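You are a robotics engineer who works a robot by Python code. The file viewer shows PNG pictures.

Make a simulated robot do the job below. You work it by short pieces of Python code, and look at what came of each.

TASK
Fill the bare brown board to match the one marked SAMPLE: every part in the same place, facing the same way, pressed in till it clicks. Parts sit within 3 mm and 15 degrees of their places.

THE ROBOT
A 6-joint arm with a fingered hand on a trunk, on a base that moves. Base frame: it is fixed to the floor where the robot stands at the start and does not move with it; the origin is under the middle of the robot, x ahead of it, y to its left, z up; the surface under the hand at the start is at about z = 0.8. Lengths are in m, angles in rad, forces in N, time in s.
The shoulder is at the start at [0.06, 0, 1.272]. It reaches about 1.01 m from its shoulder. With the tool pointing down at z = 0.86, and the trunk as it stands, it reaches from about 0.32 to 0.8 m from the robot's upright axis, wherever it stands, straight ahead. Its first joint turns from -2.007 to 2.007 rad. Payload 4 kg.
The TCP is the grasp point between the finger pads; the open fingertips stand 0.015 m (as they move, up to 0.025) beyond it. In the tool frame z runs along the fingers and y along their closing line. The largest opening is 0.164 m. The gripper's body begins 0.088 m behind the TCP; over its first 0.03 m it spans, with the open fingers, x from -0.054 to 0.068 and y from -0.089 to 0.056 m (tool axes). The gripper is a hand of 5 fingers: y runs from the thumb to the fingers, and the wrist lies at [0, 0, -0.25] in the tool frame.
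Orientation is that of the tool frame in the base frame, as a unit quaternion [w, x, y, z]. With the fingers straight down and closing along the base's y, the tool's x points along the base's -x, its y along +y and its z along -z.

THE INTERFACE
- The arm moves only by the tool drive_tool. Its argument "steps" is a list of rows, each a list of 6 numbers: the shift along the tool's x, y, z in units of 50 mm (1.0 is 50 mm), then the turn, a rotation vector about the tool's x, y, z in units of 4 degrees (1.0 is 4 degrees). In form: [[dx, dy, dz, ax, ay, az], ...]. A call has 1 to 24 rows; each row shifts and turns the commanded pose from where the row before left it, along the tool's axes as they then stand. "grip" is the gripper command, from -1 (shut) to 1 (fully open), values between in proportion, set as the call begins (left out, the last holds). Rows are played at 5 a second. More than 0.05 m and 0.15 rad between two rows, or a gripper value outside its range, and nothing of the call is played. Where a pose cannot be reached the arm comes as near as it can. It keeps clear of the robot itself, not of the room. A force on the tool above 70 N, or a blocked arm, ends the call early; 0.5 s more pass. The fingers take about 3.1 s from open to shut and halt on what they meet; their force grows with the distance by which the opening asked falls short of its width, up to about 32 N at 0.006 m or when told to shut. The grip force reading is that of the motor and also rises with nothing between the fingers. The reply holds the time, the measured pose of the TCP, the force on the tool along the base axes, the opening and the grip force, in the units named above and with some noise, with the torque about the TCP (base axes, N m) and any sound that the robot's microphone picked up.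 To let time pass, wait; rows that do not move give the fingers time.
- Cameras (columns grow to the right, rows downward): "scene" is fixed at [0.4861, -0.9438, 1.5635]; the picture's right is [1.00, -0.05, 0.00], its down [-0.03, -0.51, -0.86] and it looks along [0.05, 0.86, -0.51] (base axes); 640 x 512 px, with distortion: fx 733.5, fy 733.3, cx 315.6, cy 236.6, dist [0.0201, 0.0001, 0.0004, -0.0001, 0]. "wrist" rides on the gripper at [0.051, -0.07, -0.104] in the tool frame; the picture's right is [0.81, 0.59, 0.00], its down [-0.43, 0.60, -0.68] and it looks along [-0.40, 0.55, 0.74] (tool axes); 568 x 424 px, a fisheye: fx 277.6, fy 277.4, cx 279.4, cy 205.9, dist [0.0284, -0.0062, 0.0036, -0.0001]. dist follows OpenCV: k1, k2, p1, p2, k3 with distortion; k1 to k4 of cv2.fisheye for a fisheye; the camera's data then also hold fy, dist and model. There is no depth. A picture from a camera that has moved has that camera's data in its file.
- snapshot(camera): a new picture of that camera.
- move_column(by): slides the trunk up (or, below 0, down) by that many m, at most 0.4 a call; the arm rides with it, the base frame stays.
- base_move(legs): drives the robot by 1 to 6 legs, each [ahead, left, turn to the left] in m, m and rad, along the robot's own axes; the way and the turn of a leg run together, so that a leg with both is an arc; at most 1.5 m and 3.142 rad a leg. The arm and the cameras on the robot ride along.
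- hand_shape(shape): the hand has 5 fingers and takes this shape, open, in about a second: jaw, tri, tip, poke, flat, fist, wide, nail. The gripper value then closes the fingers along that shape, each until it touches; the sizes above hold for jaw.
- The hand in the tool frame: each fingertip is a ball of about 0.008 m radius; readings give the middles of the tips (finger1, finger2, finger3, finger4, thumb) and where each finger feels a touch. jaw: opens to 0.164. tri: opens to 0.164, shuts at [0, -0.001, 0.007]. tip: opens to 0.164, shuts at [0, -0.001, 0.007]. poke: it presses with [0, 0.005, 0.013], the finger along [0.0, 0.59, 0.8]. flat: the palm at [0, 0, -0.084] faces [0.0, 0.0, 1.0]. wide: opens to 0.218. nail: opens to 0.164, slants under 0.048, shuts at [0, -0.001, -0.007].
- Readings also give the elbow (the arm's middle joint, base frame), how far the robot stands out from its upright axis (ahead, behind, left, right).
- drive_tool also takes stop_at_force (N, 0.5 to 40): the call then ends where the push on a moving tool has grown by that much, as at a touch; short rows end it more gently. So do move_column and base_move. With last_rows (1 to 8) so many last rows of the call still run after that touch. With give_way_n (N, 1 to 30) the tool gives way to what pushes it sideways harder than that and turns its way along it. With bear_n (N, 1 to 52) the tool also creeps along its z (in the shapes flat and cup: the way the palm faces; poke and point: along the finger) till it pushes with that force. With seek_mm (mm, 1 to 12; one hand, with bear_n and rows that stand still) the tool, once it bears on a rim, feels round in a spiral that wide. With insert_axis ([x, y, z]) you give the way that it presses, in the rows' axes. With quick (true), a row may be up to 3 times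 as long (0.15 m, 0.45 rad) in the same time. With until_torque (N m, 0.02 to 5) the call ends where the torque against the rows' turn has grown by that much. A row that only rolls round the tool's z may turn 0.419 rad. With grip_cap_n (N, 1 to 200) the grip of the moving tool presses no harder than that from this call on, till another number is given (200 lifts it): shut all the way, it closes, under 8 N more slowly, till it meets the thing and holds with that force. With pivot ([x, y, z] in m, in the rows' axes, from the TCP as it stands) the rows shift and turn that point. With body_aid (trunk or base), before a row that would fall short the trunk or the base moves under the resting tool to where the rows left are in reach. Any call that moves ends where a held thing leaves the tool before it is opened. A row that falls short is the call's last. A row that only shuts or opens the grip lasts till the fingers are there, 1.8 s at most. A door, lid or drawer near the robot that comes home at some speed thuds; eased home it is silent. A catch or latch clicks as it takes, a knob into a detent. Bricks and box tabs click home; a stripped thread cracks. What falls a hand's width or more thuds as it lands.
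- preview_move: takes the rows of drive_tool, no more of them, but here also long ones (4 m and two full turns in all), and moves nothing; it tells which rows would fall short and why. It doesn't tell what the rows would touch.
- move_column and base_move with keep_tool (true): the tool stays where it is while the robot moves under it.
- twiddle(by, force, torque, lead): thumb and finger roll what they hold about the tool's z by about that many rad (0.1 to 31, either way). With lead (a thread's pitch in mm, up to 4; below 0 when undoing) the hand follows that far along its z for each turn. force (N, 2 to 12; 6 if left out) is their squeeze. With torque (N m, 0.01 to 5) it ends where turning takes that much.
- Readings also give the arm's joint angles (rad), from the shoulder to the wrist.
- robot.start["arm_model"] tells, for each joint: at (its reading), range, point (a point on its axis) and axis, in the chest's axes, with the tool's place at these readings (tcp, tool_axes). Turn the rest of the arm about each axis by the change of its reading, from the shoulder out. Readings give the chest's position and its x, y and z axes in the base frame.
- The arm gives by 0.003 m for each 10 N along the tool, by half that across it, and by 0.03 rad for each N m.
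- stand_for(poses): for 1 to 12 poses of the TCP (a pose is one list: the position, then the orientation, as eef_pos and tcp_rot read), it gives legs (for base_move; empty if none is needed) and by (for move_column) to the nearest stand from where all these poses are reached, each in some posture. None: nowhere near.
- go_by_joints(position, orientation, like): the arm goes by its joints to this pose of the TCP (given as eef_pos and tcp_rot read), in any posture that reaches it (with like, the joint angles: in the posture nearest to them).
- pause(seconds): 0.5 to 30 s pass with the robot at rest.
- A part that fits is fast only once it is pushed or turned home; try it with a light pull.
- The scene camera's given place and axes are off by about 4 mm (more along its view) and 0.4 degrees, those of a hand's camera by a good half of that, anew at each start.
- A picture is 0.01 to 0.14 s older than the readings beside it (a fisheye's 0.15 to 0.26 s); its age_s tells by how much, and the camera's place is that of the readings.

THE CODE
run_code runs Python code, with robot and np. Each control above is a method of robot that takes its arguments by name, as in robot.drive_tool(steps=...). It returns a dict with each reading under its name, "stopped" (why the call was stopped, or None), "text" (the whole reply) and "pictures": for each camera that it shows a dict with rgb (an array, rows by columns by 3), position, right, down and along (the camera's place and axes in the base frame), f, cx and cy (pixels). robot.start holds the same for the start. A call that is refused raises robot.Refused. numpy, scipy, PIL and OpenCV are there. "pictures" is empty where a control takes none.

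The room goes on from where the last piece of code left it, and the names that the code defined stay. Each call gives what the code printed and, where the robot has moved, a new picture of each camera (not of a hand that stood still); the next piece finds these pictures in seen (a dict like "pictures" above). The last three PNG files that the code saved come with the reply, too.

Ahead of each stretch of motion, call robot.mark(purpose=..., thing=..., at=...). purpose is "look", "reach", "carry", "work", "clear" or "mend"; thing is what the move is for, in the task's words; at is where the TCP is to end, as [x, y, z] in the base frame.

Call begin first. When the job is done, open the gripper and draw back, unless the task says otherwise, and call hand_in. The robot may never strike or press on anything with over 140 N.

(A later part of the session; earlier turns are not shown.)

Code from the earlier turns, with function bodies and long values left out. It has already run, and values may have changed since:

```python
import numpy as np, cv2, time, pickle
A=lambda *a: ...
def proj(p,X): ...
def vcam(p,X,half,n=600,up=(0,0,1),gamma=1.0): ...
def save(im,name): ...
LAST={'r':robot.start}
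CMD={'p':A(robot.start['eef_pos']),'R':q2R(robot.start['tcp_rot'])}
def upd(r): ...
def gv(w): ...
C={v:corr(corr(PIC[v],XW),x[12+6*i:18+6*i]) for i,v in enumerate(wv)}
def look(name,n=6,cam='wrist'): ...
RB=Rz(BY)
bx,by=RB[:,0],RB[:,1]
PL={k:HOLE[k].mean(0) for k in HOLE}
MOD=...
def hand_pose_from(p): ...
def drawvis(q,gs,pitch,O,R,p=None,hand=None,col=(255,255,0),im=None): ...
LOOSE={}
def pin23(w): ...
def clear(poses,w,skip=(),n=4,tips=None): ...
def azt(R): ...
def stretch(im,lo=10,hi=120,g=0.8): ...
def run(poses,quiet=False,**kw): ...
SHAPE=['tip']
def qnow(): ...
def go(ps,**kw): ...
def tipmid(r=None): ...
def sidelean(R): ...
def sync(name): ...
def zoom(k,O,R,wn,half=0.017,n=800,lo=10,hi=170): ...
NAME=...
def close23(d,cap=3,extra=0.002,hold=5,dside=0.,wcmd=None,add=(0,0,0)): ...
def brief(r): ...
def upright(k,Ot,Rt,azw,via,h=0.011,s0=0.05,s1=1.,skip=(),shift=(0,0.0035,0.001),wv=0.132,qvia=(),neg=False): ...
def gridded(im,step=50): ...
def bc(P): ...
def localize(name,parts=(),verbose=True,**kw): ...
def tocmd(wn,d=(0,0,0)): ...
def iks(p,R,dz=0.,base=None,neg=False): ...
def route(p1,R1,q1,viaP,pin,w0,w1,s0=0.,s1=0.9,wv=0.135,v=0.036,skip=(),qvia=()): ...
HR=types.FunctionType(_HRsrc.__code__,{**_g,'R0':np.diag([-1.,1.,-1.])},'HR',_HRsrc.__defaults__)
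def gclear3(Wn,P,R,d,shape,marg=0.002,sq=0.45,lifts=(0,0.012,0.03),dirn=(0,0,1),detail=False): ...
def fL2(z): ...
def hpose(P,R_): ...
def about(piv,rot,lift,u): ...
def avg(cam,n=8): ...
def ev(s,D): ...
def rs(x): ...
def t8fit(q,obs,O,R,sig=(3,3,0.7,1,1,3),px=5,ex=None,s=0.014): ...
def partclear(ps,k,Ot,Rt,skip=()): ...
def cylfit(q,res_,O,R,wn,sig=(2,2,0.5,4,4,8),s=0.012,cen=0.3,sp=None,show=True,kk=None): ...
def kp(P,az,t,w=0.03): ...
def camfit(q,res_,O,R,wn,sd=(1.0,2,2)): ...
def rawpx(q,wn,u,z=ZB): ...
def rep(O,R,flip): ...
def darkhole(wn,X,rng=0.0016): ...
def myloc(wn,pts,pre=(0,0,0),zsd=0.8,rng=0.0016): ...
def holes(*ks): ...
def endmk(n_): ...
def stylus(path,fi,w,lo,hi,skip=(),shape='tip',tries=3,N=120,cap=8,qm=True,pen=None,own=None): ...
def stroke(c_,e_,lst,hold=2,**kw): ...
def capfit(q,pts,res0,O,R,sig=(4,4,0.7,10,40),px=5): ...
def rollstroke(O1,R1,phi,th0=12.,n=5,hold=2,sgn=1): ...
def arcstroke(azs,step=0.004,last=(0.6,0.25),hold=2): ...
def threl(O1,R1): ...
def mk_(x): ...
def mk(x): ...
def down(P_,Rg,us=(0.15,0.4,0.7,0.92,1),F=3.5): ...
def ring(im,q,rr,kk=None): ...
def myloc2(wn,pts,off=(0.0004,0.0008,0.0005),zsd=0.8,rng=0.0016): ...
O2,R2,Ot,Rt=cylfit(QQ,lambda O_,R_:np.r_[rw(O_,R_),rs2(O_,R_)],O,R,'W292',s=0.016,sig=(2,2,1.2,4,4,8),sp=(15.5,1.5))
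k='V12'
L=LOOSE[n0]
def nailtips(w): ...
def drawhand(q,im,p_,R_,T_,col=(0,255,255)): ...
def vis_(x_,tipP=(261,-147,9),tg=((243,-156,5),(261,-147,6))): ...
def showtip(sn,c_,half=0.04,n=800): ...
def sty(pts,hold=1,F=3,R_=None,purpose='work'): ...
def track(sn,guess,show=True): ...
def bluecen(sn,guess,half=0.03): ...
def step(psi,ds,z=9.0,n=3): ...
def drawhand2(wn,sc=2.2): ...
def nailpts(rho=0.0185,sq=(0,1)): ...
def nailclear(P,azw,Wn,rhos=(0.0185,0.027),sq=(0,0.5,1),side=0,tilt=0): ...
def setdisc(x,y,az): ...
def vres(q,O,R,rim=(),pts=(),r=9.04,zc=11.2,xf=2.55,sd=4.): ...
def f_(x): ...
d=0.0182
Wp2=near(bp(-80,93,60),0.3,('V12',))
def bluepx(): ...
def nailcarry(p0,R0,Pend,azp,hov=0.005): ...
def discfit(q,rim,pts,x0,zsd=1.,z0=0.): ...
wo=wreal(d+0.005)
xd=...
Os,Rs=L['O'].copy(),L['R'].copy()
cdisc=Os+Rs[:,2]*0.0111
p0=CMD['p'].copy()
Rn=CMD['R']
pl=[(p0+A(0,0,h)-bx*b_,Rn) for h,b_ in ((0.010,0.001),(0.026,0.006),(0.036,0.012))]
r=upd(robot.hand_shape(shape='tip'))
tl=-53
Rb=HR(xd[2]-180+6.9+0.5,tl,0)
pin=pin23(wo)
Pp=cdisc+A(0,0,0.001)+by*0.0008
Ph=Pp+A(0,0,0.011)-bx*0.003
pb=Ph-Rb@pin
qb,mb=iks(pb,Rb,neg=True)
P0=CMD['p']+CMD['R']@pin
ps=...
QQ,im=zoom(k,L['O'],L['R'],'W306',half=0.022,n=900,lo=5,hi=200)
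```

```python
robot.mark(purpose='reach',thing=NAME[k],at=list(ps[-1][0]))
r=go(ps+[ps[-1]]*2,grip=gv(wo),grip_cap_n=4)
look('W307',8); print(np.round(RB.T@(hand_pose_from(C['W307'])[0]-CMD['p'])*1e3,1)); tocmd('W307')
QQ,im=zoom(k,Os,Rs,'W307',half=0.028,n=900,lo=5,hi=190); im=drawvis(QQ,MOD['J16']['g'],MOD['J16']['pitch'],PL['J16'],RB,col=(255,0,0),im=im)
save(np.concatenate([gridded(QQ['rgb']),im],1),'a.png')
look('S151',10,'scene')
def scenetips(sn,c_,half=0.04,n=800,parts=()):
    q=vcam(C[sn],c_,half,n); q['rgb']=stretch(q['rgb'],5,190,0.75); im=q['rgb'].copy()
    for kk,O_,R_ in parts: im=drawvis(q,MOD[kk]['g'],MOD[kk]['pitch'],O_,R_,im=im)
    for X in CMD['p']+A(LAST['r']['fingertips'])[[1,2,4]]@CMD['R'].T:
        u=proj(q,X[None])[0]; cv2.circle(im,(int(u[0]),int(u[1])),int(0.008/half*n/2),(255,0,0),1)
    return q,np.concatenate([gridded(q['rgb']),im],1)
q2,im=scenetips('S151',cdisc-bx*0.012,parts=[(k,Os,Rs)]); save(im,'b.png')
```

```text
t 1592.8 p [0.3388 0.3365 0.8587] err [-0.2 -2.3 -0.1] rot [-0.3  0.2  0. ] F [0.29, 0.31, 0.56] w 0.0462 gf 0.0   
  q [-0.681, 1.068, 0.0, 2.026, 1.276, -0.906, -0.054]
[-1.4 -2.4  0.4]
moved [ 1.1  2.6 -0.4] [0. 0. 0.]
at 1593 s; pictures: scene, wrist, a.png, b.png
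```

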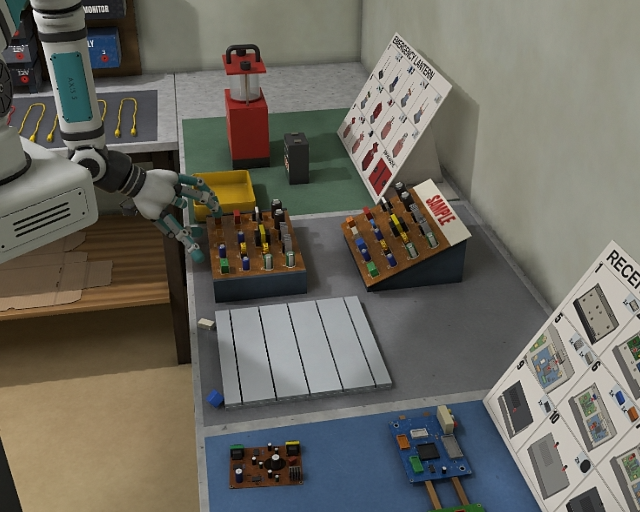

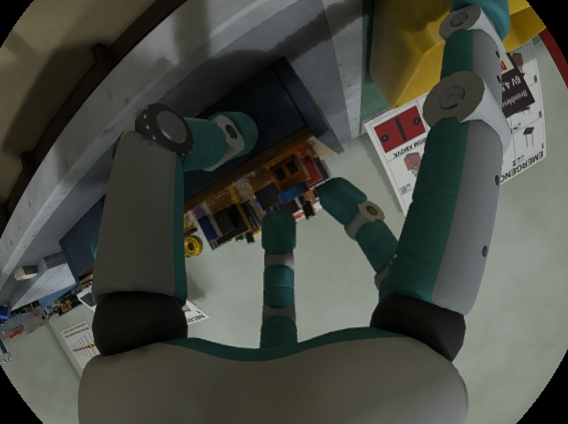

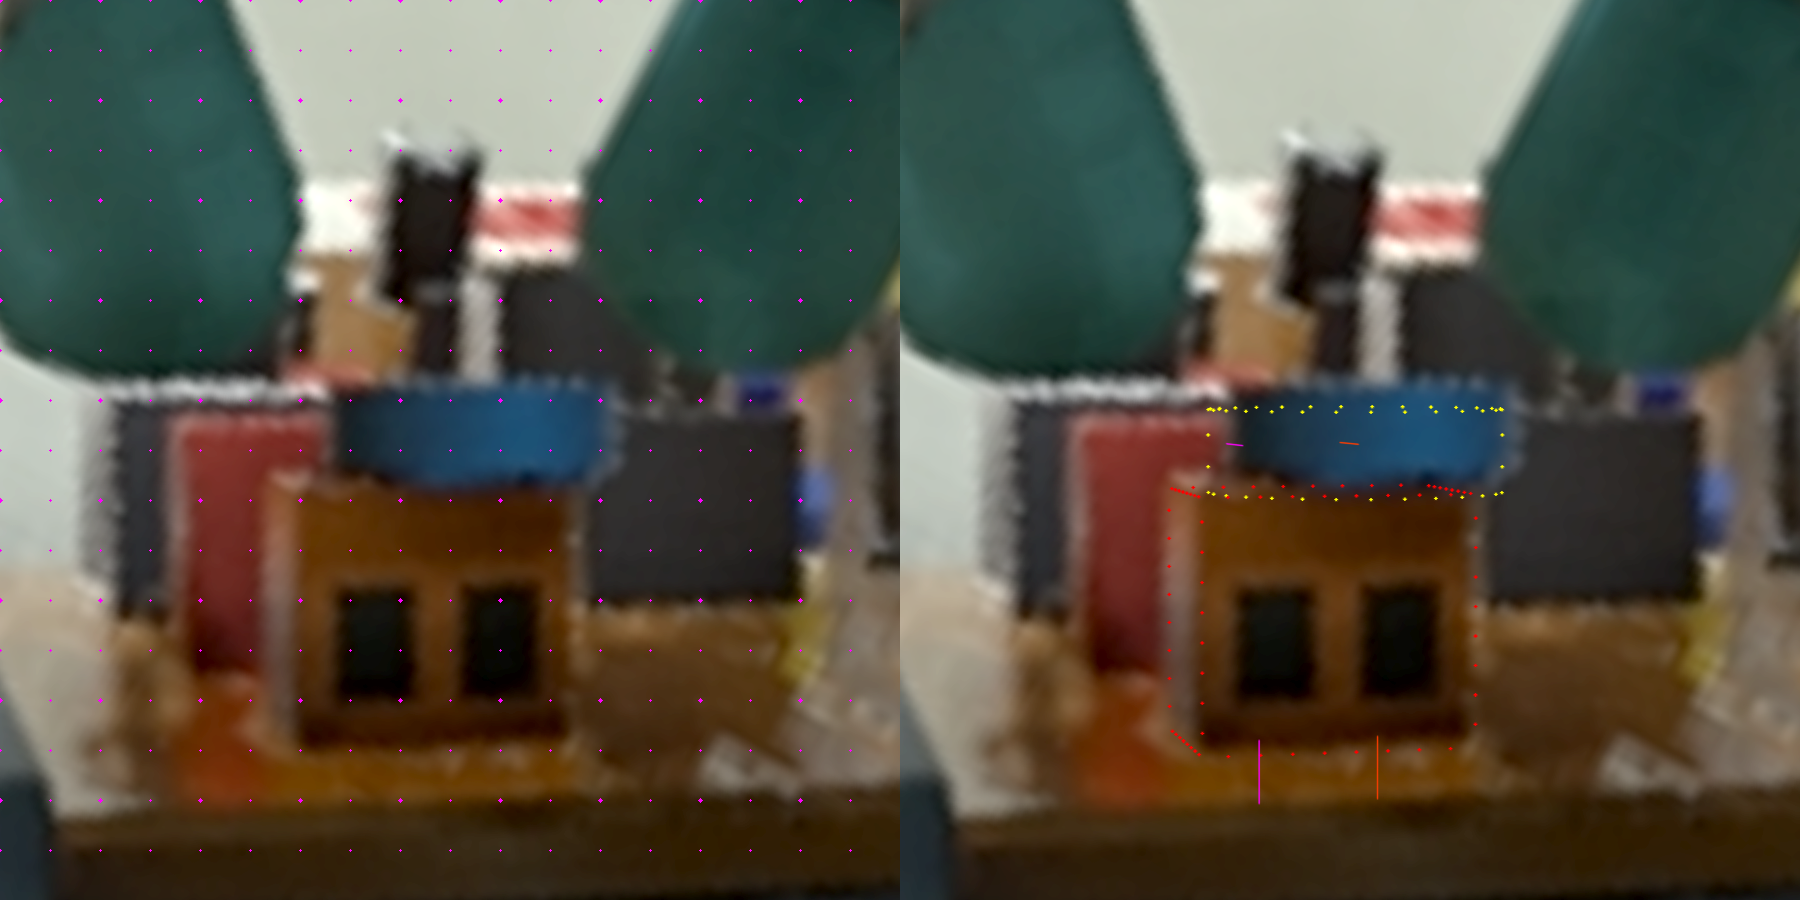

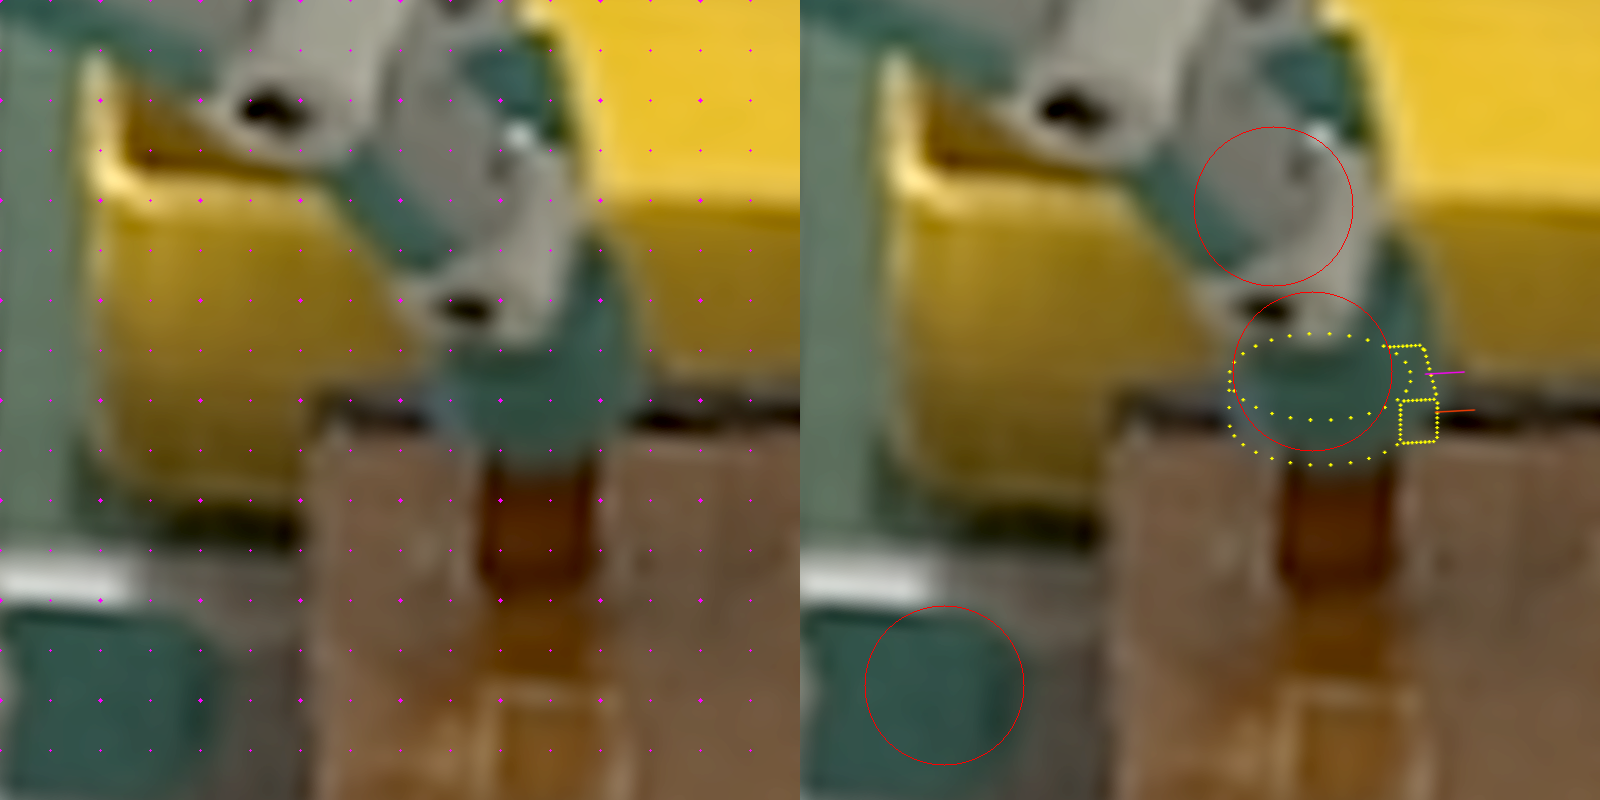

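```python
Os=Os+A(0,0,0.0007)-by*0.0008; L['O']=Os; cdisc=Os+Rs[:,2]*0.0111; print(np.round(bc(cdisc),1))
Pp=cdisc+A(0,0,0.0008)+by*0.0005-bx*0.0014
print(clear([(Pp-CMD['R']@tipmid(),CMD['R'])],LAST['r']['width'],n=4))
robot.mark(purpose='reach',thing=NAME[k],at=list(Pp-CMD['R']@tipmid()))
pin_=tipmid(); P0=CMD['p']+CMD['R']@pin_
ps=[(P0+(Pp-P0)*A(u**1.3,u**1.3,u)-CMD['R']@pin_,CMD['R']) for u in (0.25,0.6,0.88,1)]
r=run(ps+[ps[-1]]*2,stop_at_force=3)
look('W308',8); tocmd('W308')
QQ,im=zoom(k,Os,Rs,'W308',half=0.028,n=900,lo=5,hi=190); im=drawvis(QQ,MOD['J16']['g'],MOD['J16']['pitch'],PL['J16'],RB,col=(255,0,0),im=im)
for X in CMD['p']+A(LAST['r']['fingertips'])[[1,2]]@CMD['R'].T:
    u=proj(QQ,X[None])[0]; cv2.circle(im,(int(u[0]),int(u[1])),128,(0,255,255),1)
save(np.concatenate([gridded(QQ['rgb']),im],1),'a.png')
look('S152',10,'scene'); q2,im=scenetips('S152',cdisc-bx*0.012,parts=[(k,Os,Rs)]); save(im,'b.png')
```

```text
[-80.1  90.5  64.3]
[(0.4, 'V12', 'f3.0', 0), (0.7, 'bJ16', 'f2.0', 0), (7.4, 'board', 'th.0', 0), (10.2, 'table', 'th.1', 0)]
t 1594.1 p [0.3386 0.3362 0.8478] err [-1.8 -1.8 -0.3] rot [-0.1  0.3  0.1] F [0.28, -0.57, 0.02] w 0.0462 gf 0.1   
moved [0.9 0.8 0.7] [0. 0. 0.]
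at 1594 s; pictures: scene, wrist, a.png, b.png
```

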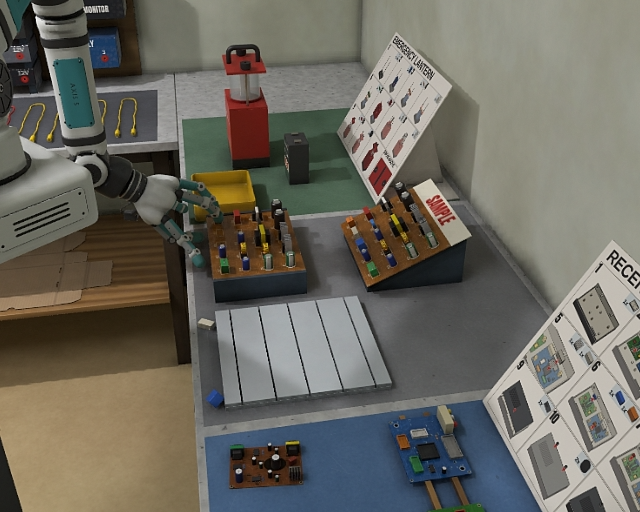

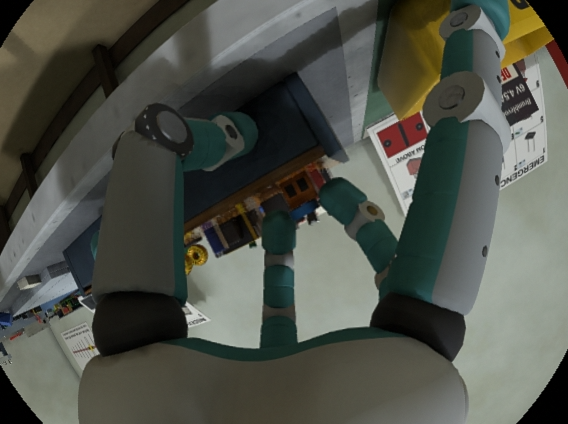

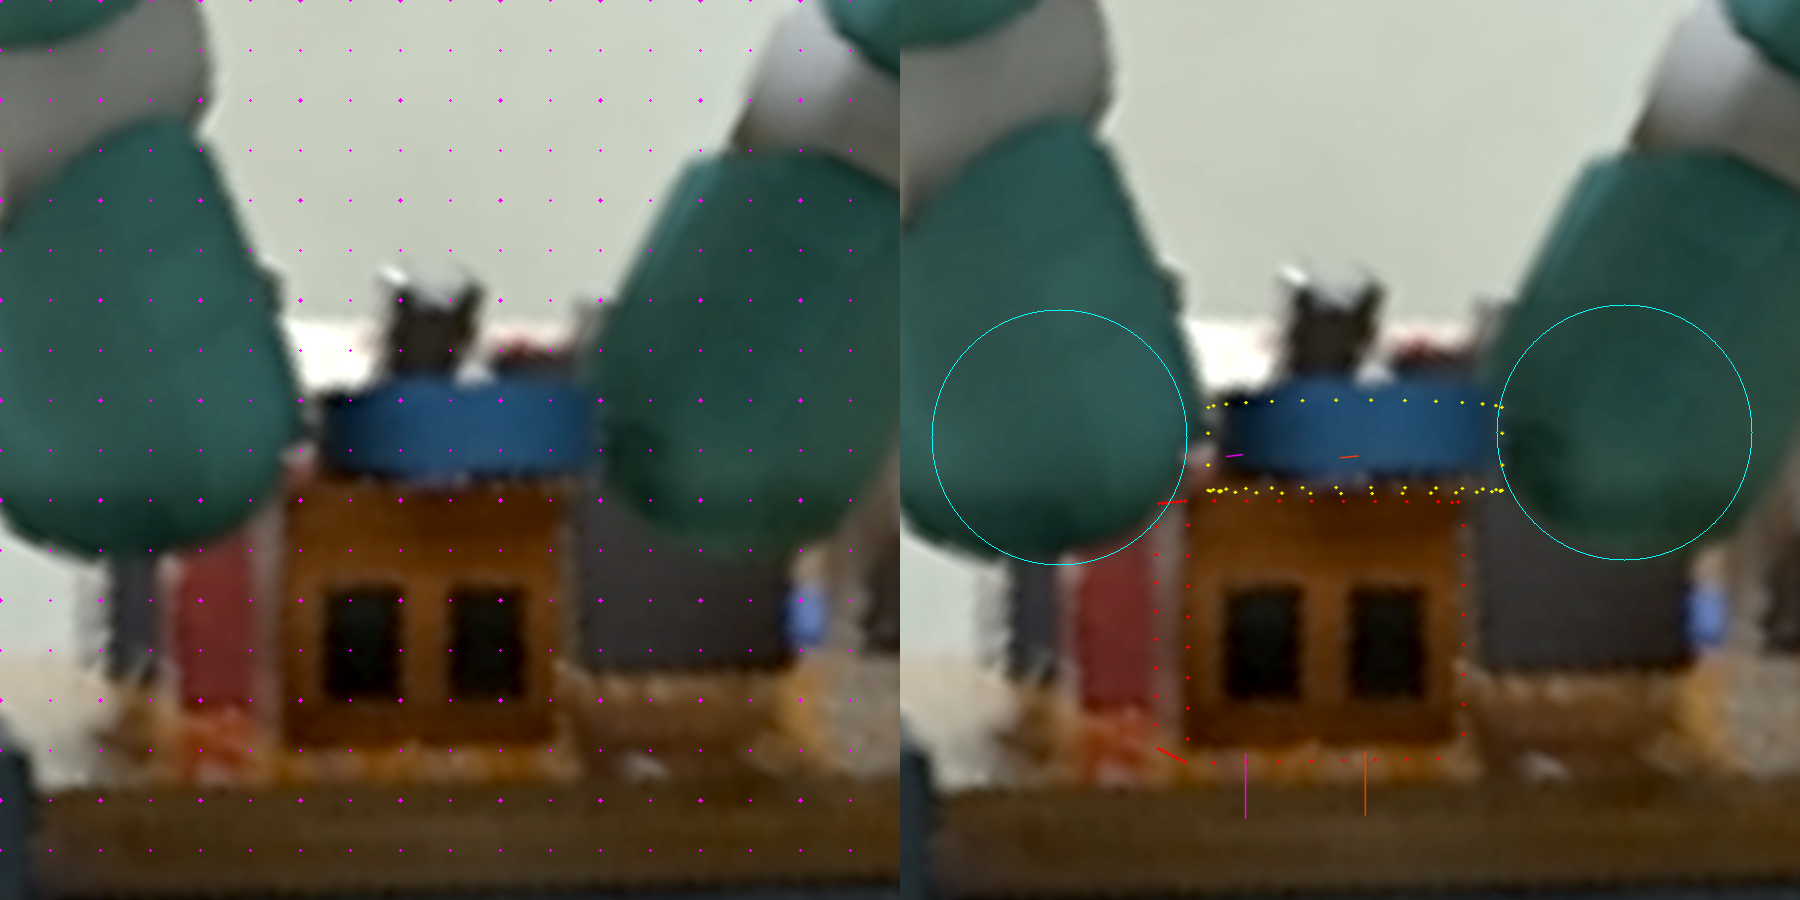

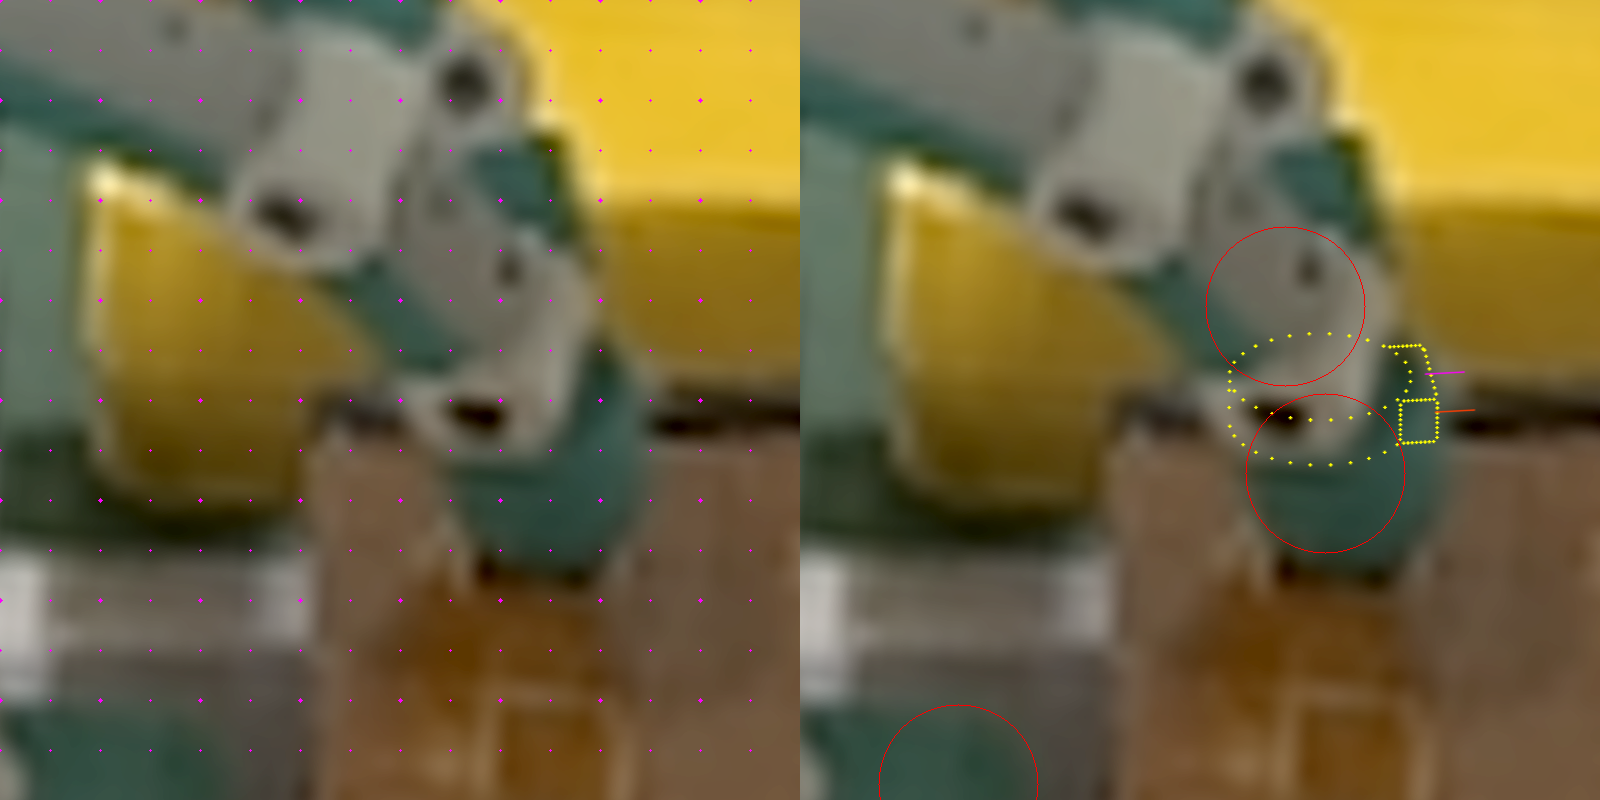

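```python
r=close23(d,2.0,extra=0.0012,dside=0.0014,add=(0,0,0.0009),hold=6)
look('W309',8); tocmd('W309',d=(0,0,-0.0009))
Os=Os+by*0.0024; L['O']=Os
QQ,im=zoom(k,Os,Rs,'W309',half=0.028,n=900,lo=5,hi=190); im=drawvis(QQ,MOD['J16']['g'],MOD['J16']['pitch'],PL['J16'],RB,col=(255,0,0),im=im)
hp,hR=hand_pose_from(C['W309'])
for X in hp+A(LAST['r']['fingertips'])[[1,2]]@hR.T:
    u=proj(QQ,X[None])[0]; cv2.circle(im,(int(u[0]),int(u[1])),128,(0,255,255),1)
save(np.concatenate([gridded(QQ['rgb']),im],1),'a.png')
print('tips in part',np.round((hp+A(LAST['r']['fingertips'])[[1,2]]@hR.T-Os)@Rs*1e3,1).tolist())
print('touch in part',[np.round((hp+hR@A(t_)-Os)@Rs*1e3,1).tolist() for t_ in r['touch'] if t_])
```

```text
t 1595.8 p [0.3411 0.3374 0.8533] err [-1.8 -2.6  0.6] rot [-0.1  0.3  0.1] F [0.0, 0.4, 0.9] w 0.0303 gf 2.3   {2: [8.6, 18.7, 8.8], 3: [-9.0, 19.3, 8.1]}
  tips [[14.8, 17.4, 6.7], [-14.7, 18.3, 7.0], [0.5, -21.5, 6.0]]
moved [ 2.3  0.6 -0.2] [ 0.   0.  -0.9]
tips in part [[-1.7, 14.7, 15.1], [-1.1, -14.8, 14.0]]
touch in part [[-1.9, 8.5, 12.6], [-1.0, -9.1, 12.6]]
at 1598 s; pictures: scene, wrist, a.png
```

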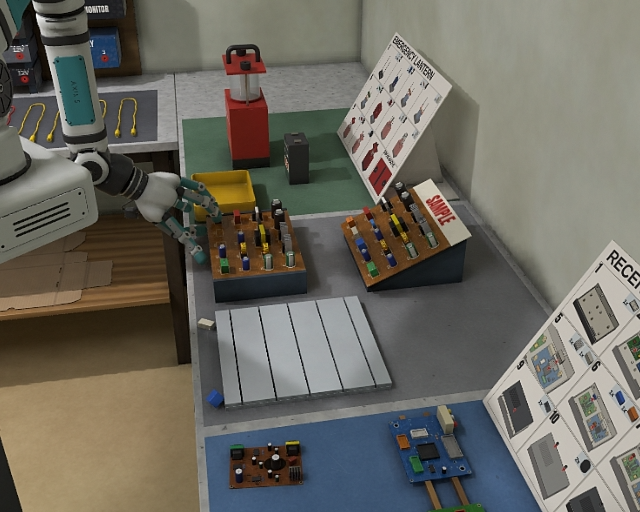

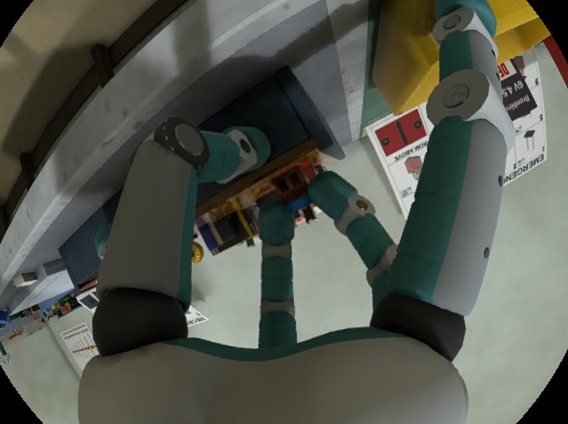

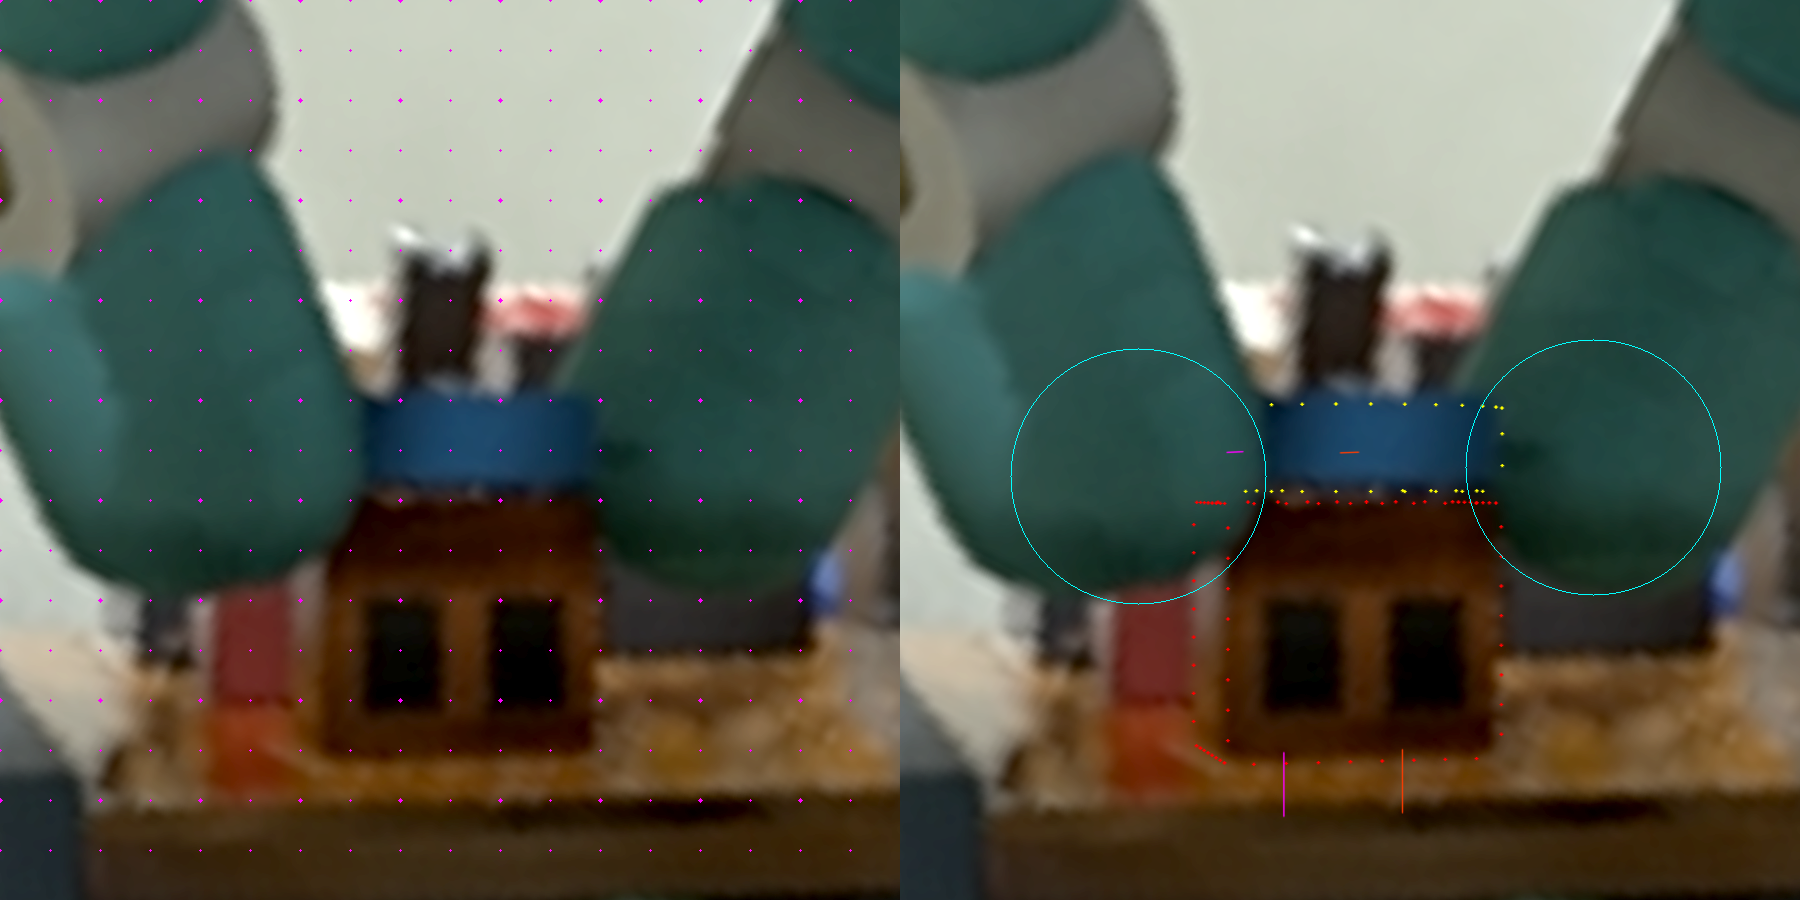

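```python
robot.mark(purpose='carry',thing=NAME[k],at=list(PL[k]+A(0,0,0.04)))
p0=CMD['p'].copy(); Rb=CMD['R']
r=run([(p0+A(0,0,h)-bx*b_,Rb) for h,b_ in ((0.002,0),(0.0045,0.0005),(0.0045,0.0005))])
def inview(wn,n=3):
    look(wn,n); tocmd(wn,d=(0,0,-0.0009)); hp,hR=hand_pose_from(C[wn]); q,im=zoom(k,hp+hR@Ot,hR@Rt,wn,half=0.022,n=600,lo=5,hi=190); return im
hp,hR=hand_pose_from(C['W309']); Ot,Rt=hR.T@(Os-hp),hR.T@Rs
ims=[inview('W310')]
for i in range(2):
    r=upd(robot.pause(seconds=1.2)); brief(r); print(np.round(A(r['fingertips'])[[1,2,4]]*1e3,1).tolist()); ims.append(inview('W31%d'%(1+i)))
save(np.concatenate(ims,1),'a.png')
```

```text
t 1599.5 p [0.3412 0.3378 0.8573] err [-1.2 -2.1  0.1] rot [-0.2  0.4  0.1] F [0.1, -0.2, -0.1] w 0.0297 gf 1.7   {2: [8.7, 17.6, 8.1], 3: [-9.0, 18.3, 8.3]}
moved [ 2.4  1.  -0.5] [ 0.   0.  -0.9]
t 1601.9 p [0.3412 0.3379 0.8573] err [-1.2 -2.   0.1] rot [-0.2  0.2  0.2] F [0.05, -0.31, -0.05] w 0.0297 gf 2.6   {2: [9.1, 18.9, 7.8], 3: [-9.1, 18.0, 7.5]}
[[15.8, 17.2, 6.7], [-14.2, 16.3, 6.9], [0.5, -21.5, 6.0]]
moved [ 2.3  1.  -0.5] [ 0.   0.  -0.9]
t 1604.3 p [0.3413 0.3379 0.8573] err [-1.1 -2.   0.1] rot [-0.2  0.2  0.2] F [0.02, 0.12, 0.01] w 0.0297 gf 2.1   {2: [9.0, 18.1, 7.9], 3: [-9.4, 17.4, 8.7]}
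[[15.8, 17.2, 6.7], [-14.2, 16.3, 6.9], [0.5, -21.5, 6.0]]
moved [ 2.3  1.  -0.5] [ 0.   0.  -0.9]
at 1605 s; pictures: scene, wrist, a.png
```

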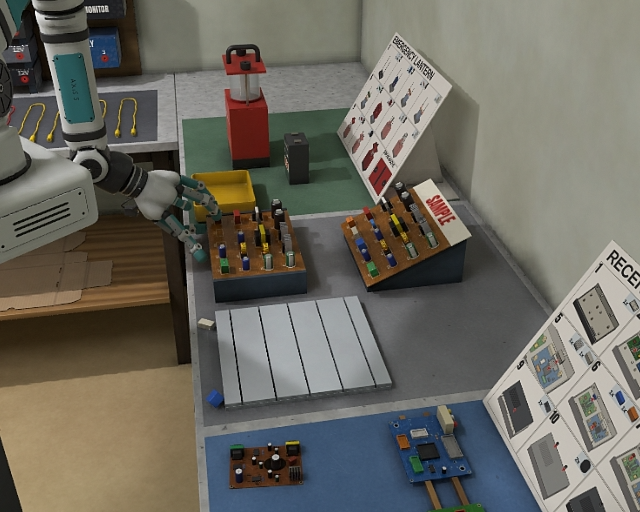

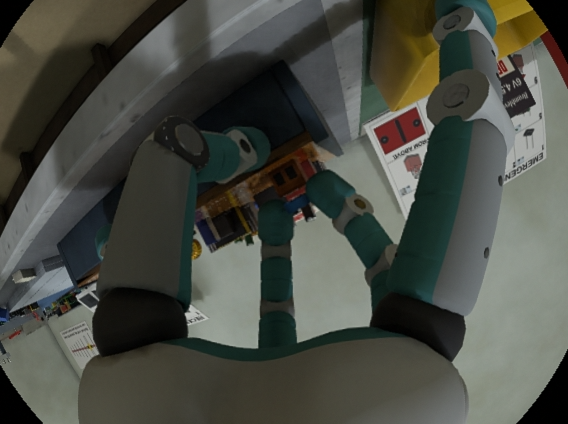

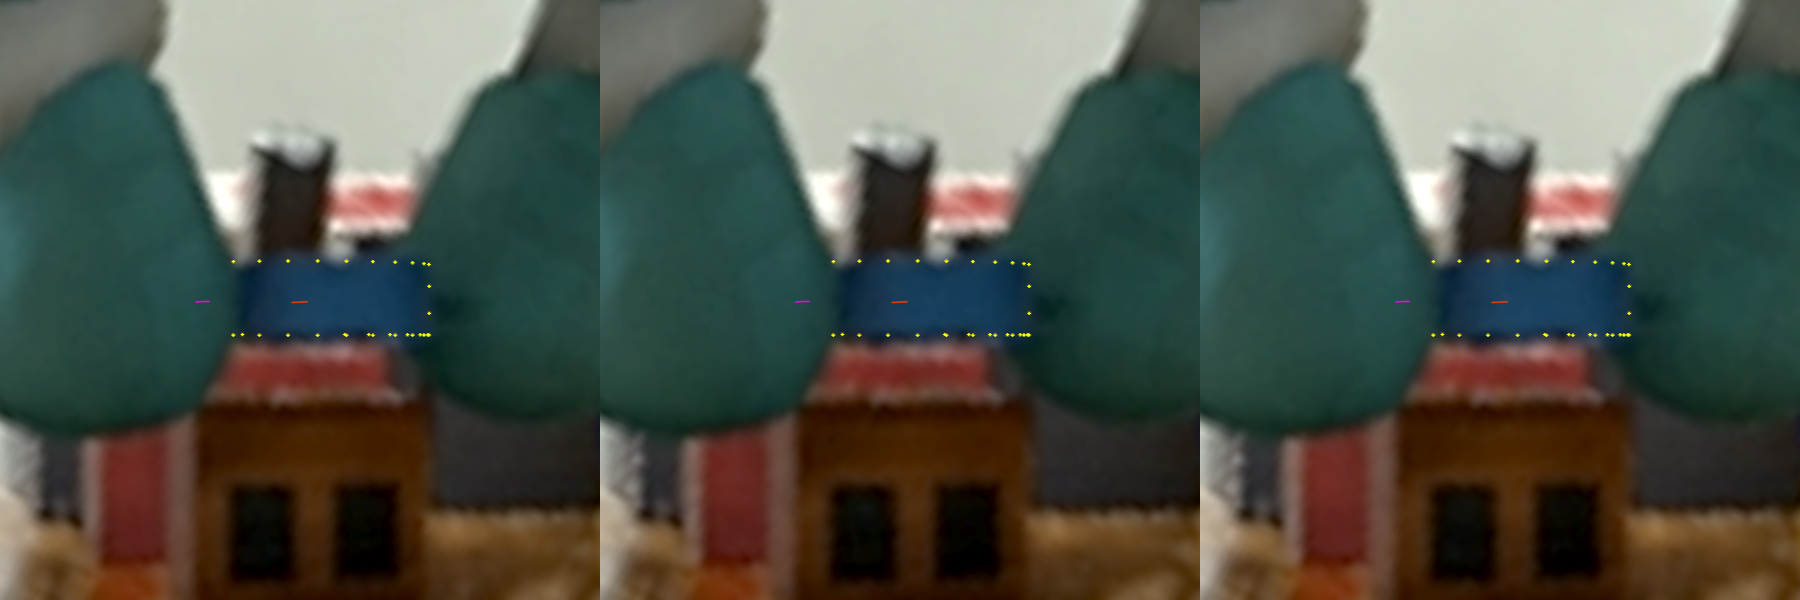

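```python
LOOSE.pop('V12',None)
def viaV(P0,P1): return [(0.06,P0+A(0,0,0.004)-bx*0.005),(0.2,P0+A(0,0,0.028)-bx*0.008-by*0.012),(0.5,0.6*P0+0.4*P1+A(0,0,0.055)-bx*0.012),(0.72,P1+A(0,0,0.04)-bx*0.012),(0.9,P1+A(0,0,0.014)-bx*0.003)]
ps,flip,Ot2,ok=upright(k,Ot,Rt,186.9,viaV,h=0.012,shift=(0,0,0),wv=0.19,neg=True,s0=0.1,s1=0.95)
print(len(ps),ok,partclear(ps,k,Ot,Rt)); print(clear(ps[2:],0.03,n=5))
for p_,R_ in ps: print(np.round(azt(R_)),round(sidelean(R_)),end=' | ')
```

```text
flip 180 [-173.    37.3] side 0.6 [-0.38  0.87  0.    2.07  1.31 -0.57  2.81] 0.2
20 rows, max 13 mm 0.18 rad clear [(-0.3, 'bin', 'f1.0', 0), (2.2, 'board', 'f4.0', 0), (3.7, 'bJ16', 'f2.0', 0)]
  at the end [(4.5, 'bC11', 'f3.1', 0), (5.2, 'board', 'f3.n', 0), (5.7, 'bJ16', 'f3.1', 0)]
  part clear [(8.0, 'board'), (22.5, 'bC11'), (23.3, 'bJ16')]
   every row is in reach
20 True [(8.0, 'board', 19), (9.4, 'bJ16', 0), (22.5, 'bC11', 19), (26.5, 'bC13', 19), (35.0, 'bD7', 19)]
[(9.2, 'bC11', 'f3.0', 17), (12.1, 'bC13', 'f2.0', 17), (15.0, 'bJ16', 'f3.1', 17), (17.0, 'board', 'th.n', 0), (25.4, 'bD7', 'th.0', 17)]
[ 13. -53.] 0 | [  8. -52.] 7 | [  2. -50.] 15 | [ -6. -47.] 22 | [-14. -42.] 29 | [-24. -36.] 36 | [-36. -28.] 41 | [-49. -19.] 45 | [-64.  -8.] 46 | [-79.   2.] 46 | [-94.  12.] 44 | [-107.   20.] 41 | [-119.   26.] 36 | [-130.   31.] 31 | [-140.   35.] 25 | [-149.   37.] 19 | [-157.   38.] 12 | [-165.   38.] 6 | [-172.   38.] 1 | [-173.   37.] 1 |
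at 1608 s; pictures: scene, wrist
```

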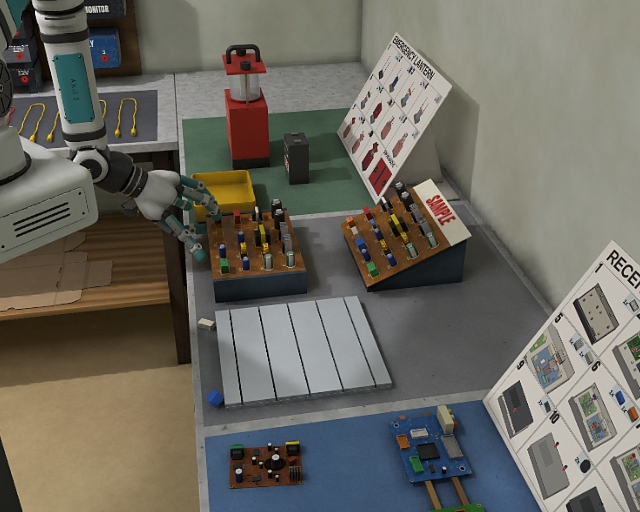

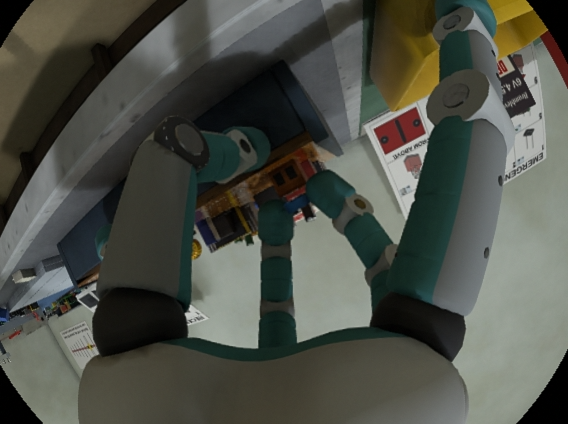

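```python
print(clear(ps[:2],0.03,n=4,tips=A(LAST['r']['fingertips'])))
robot.mark(purpose='carry',thing=NAME[k],at=list(ps[-1][0]))
r=go(ps+[ps[-1]]*2); print(np.round(A(r['fingertips'])[[1,2,4]]*1e3,1).tolist())
look('W313',8)
try: localize('W313')
except Exception as e: print(e)
hp,hR=hand_pose_from(C['W313']); print('hand-cmd',np.round((hp-CMD['p'])*1e3,1))
O,R=hp+hR@Ot,hR@Rt; rep(O,R,flip)
QQ,im=zoom(k,O,R,'W313',half=0.022,n=900,lo=5,hi=170); ring(im,QQ,0.1)
save(np.concatenate([gridded(QQ['rgb']),im],1),'a.png')
look('S153',10,'scene'); q2,im=scenetips('S153',O+R[:,2]*0.006,half=0.03,parts=[(k,O,R)]); save(im,'b.png')
```

```text
[(6.4, 'board', 'th.0', 0), (10.6, 'bJ16', 'f3.0', 0), (11.0, 'bin', 'f1.0', 0), (29.7, 'bC19', 'f4.0', 0)]
t 1612.3 p [0.4165 0.3019 0.8869] err [-2.3 -2.5 -0.4] rot [0.  0.5 0.4] F [0.35, -0.1, 0.15] w 0.0297 gf 1.6   {2: [8.4, 18.6, 7.7], 3: [-8.8, 18.1, 8.1]}
  q [-0.375, 0.867, 0.0, 2.08, 1.299, -0.567, 2.815]
[[15.8, 17.2, 6.7], [-14.2, 16.3, 6.9], [0.5, -21.5, 6.0]]
localize n 4 ['F17', 'K18', 'm'] shift mm [ 0.95  0.11 -0.51] rot mrad [ 2.6 -2.2  3.4] px med 0.07 max 0.25 
hand-cmd [ 0.3 -0.3 -0.6]
off [ 0.1 -0.4 11.4] pins [ 0.1 -0.3  7.4] rot [0.1 0.3 0.3]
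at 1619 s; pictures: scene, wrist, a.png, b.png
```

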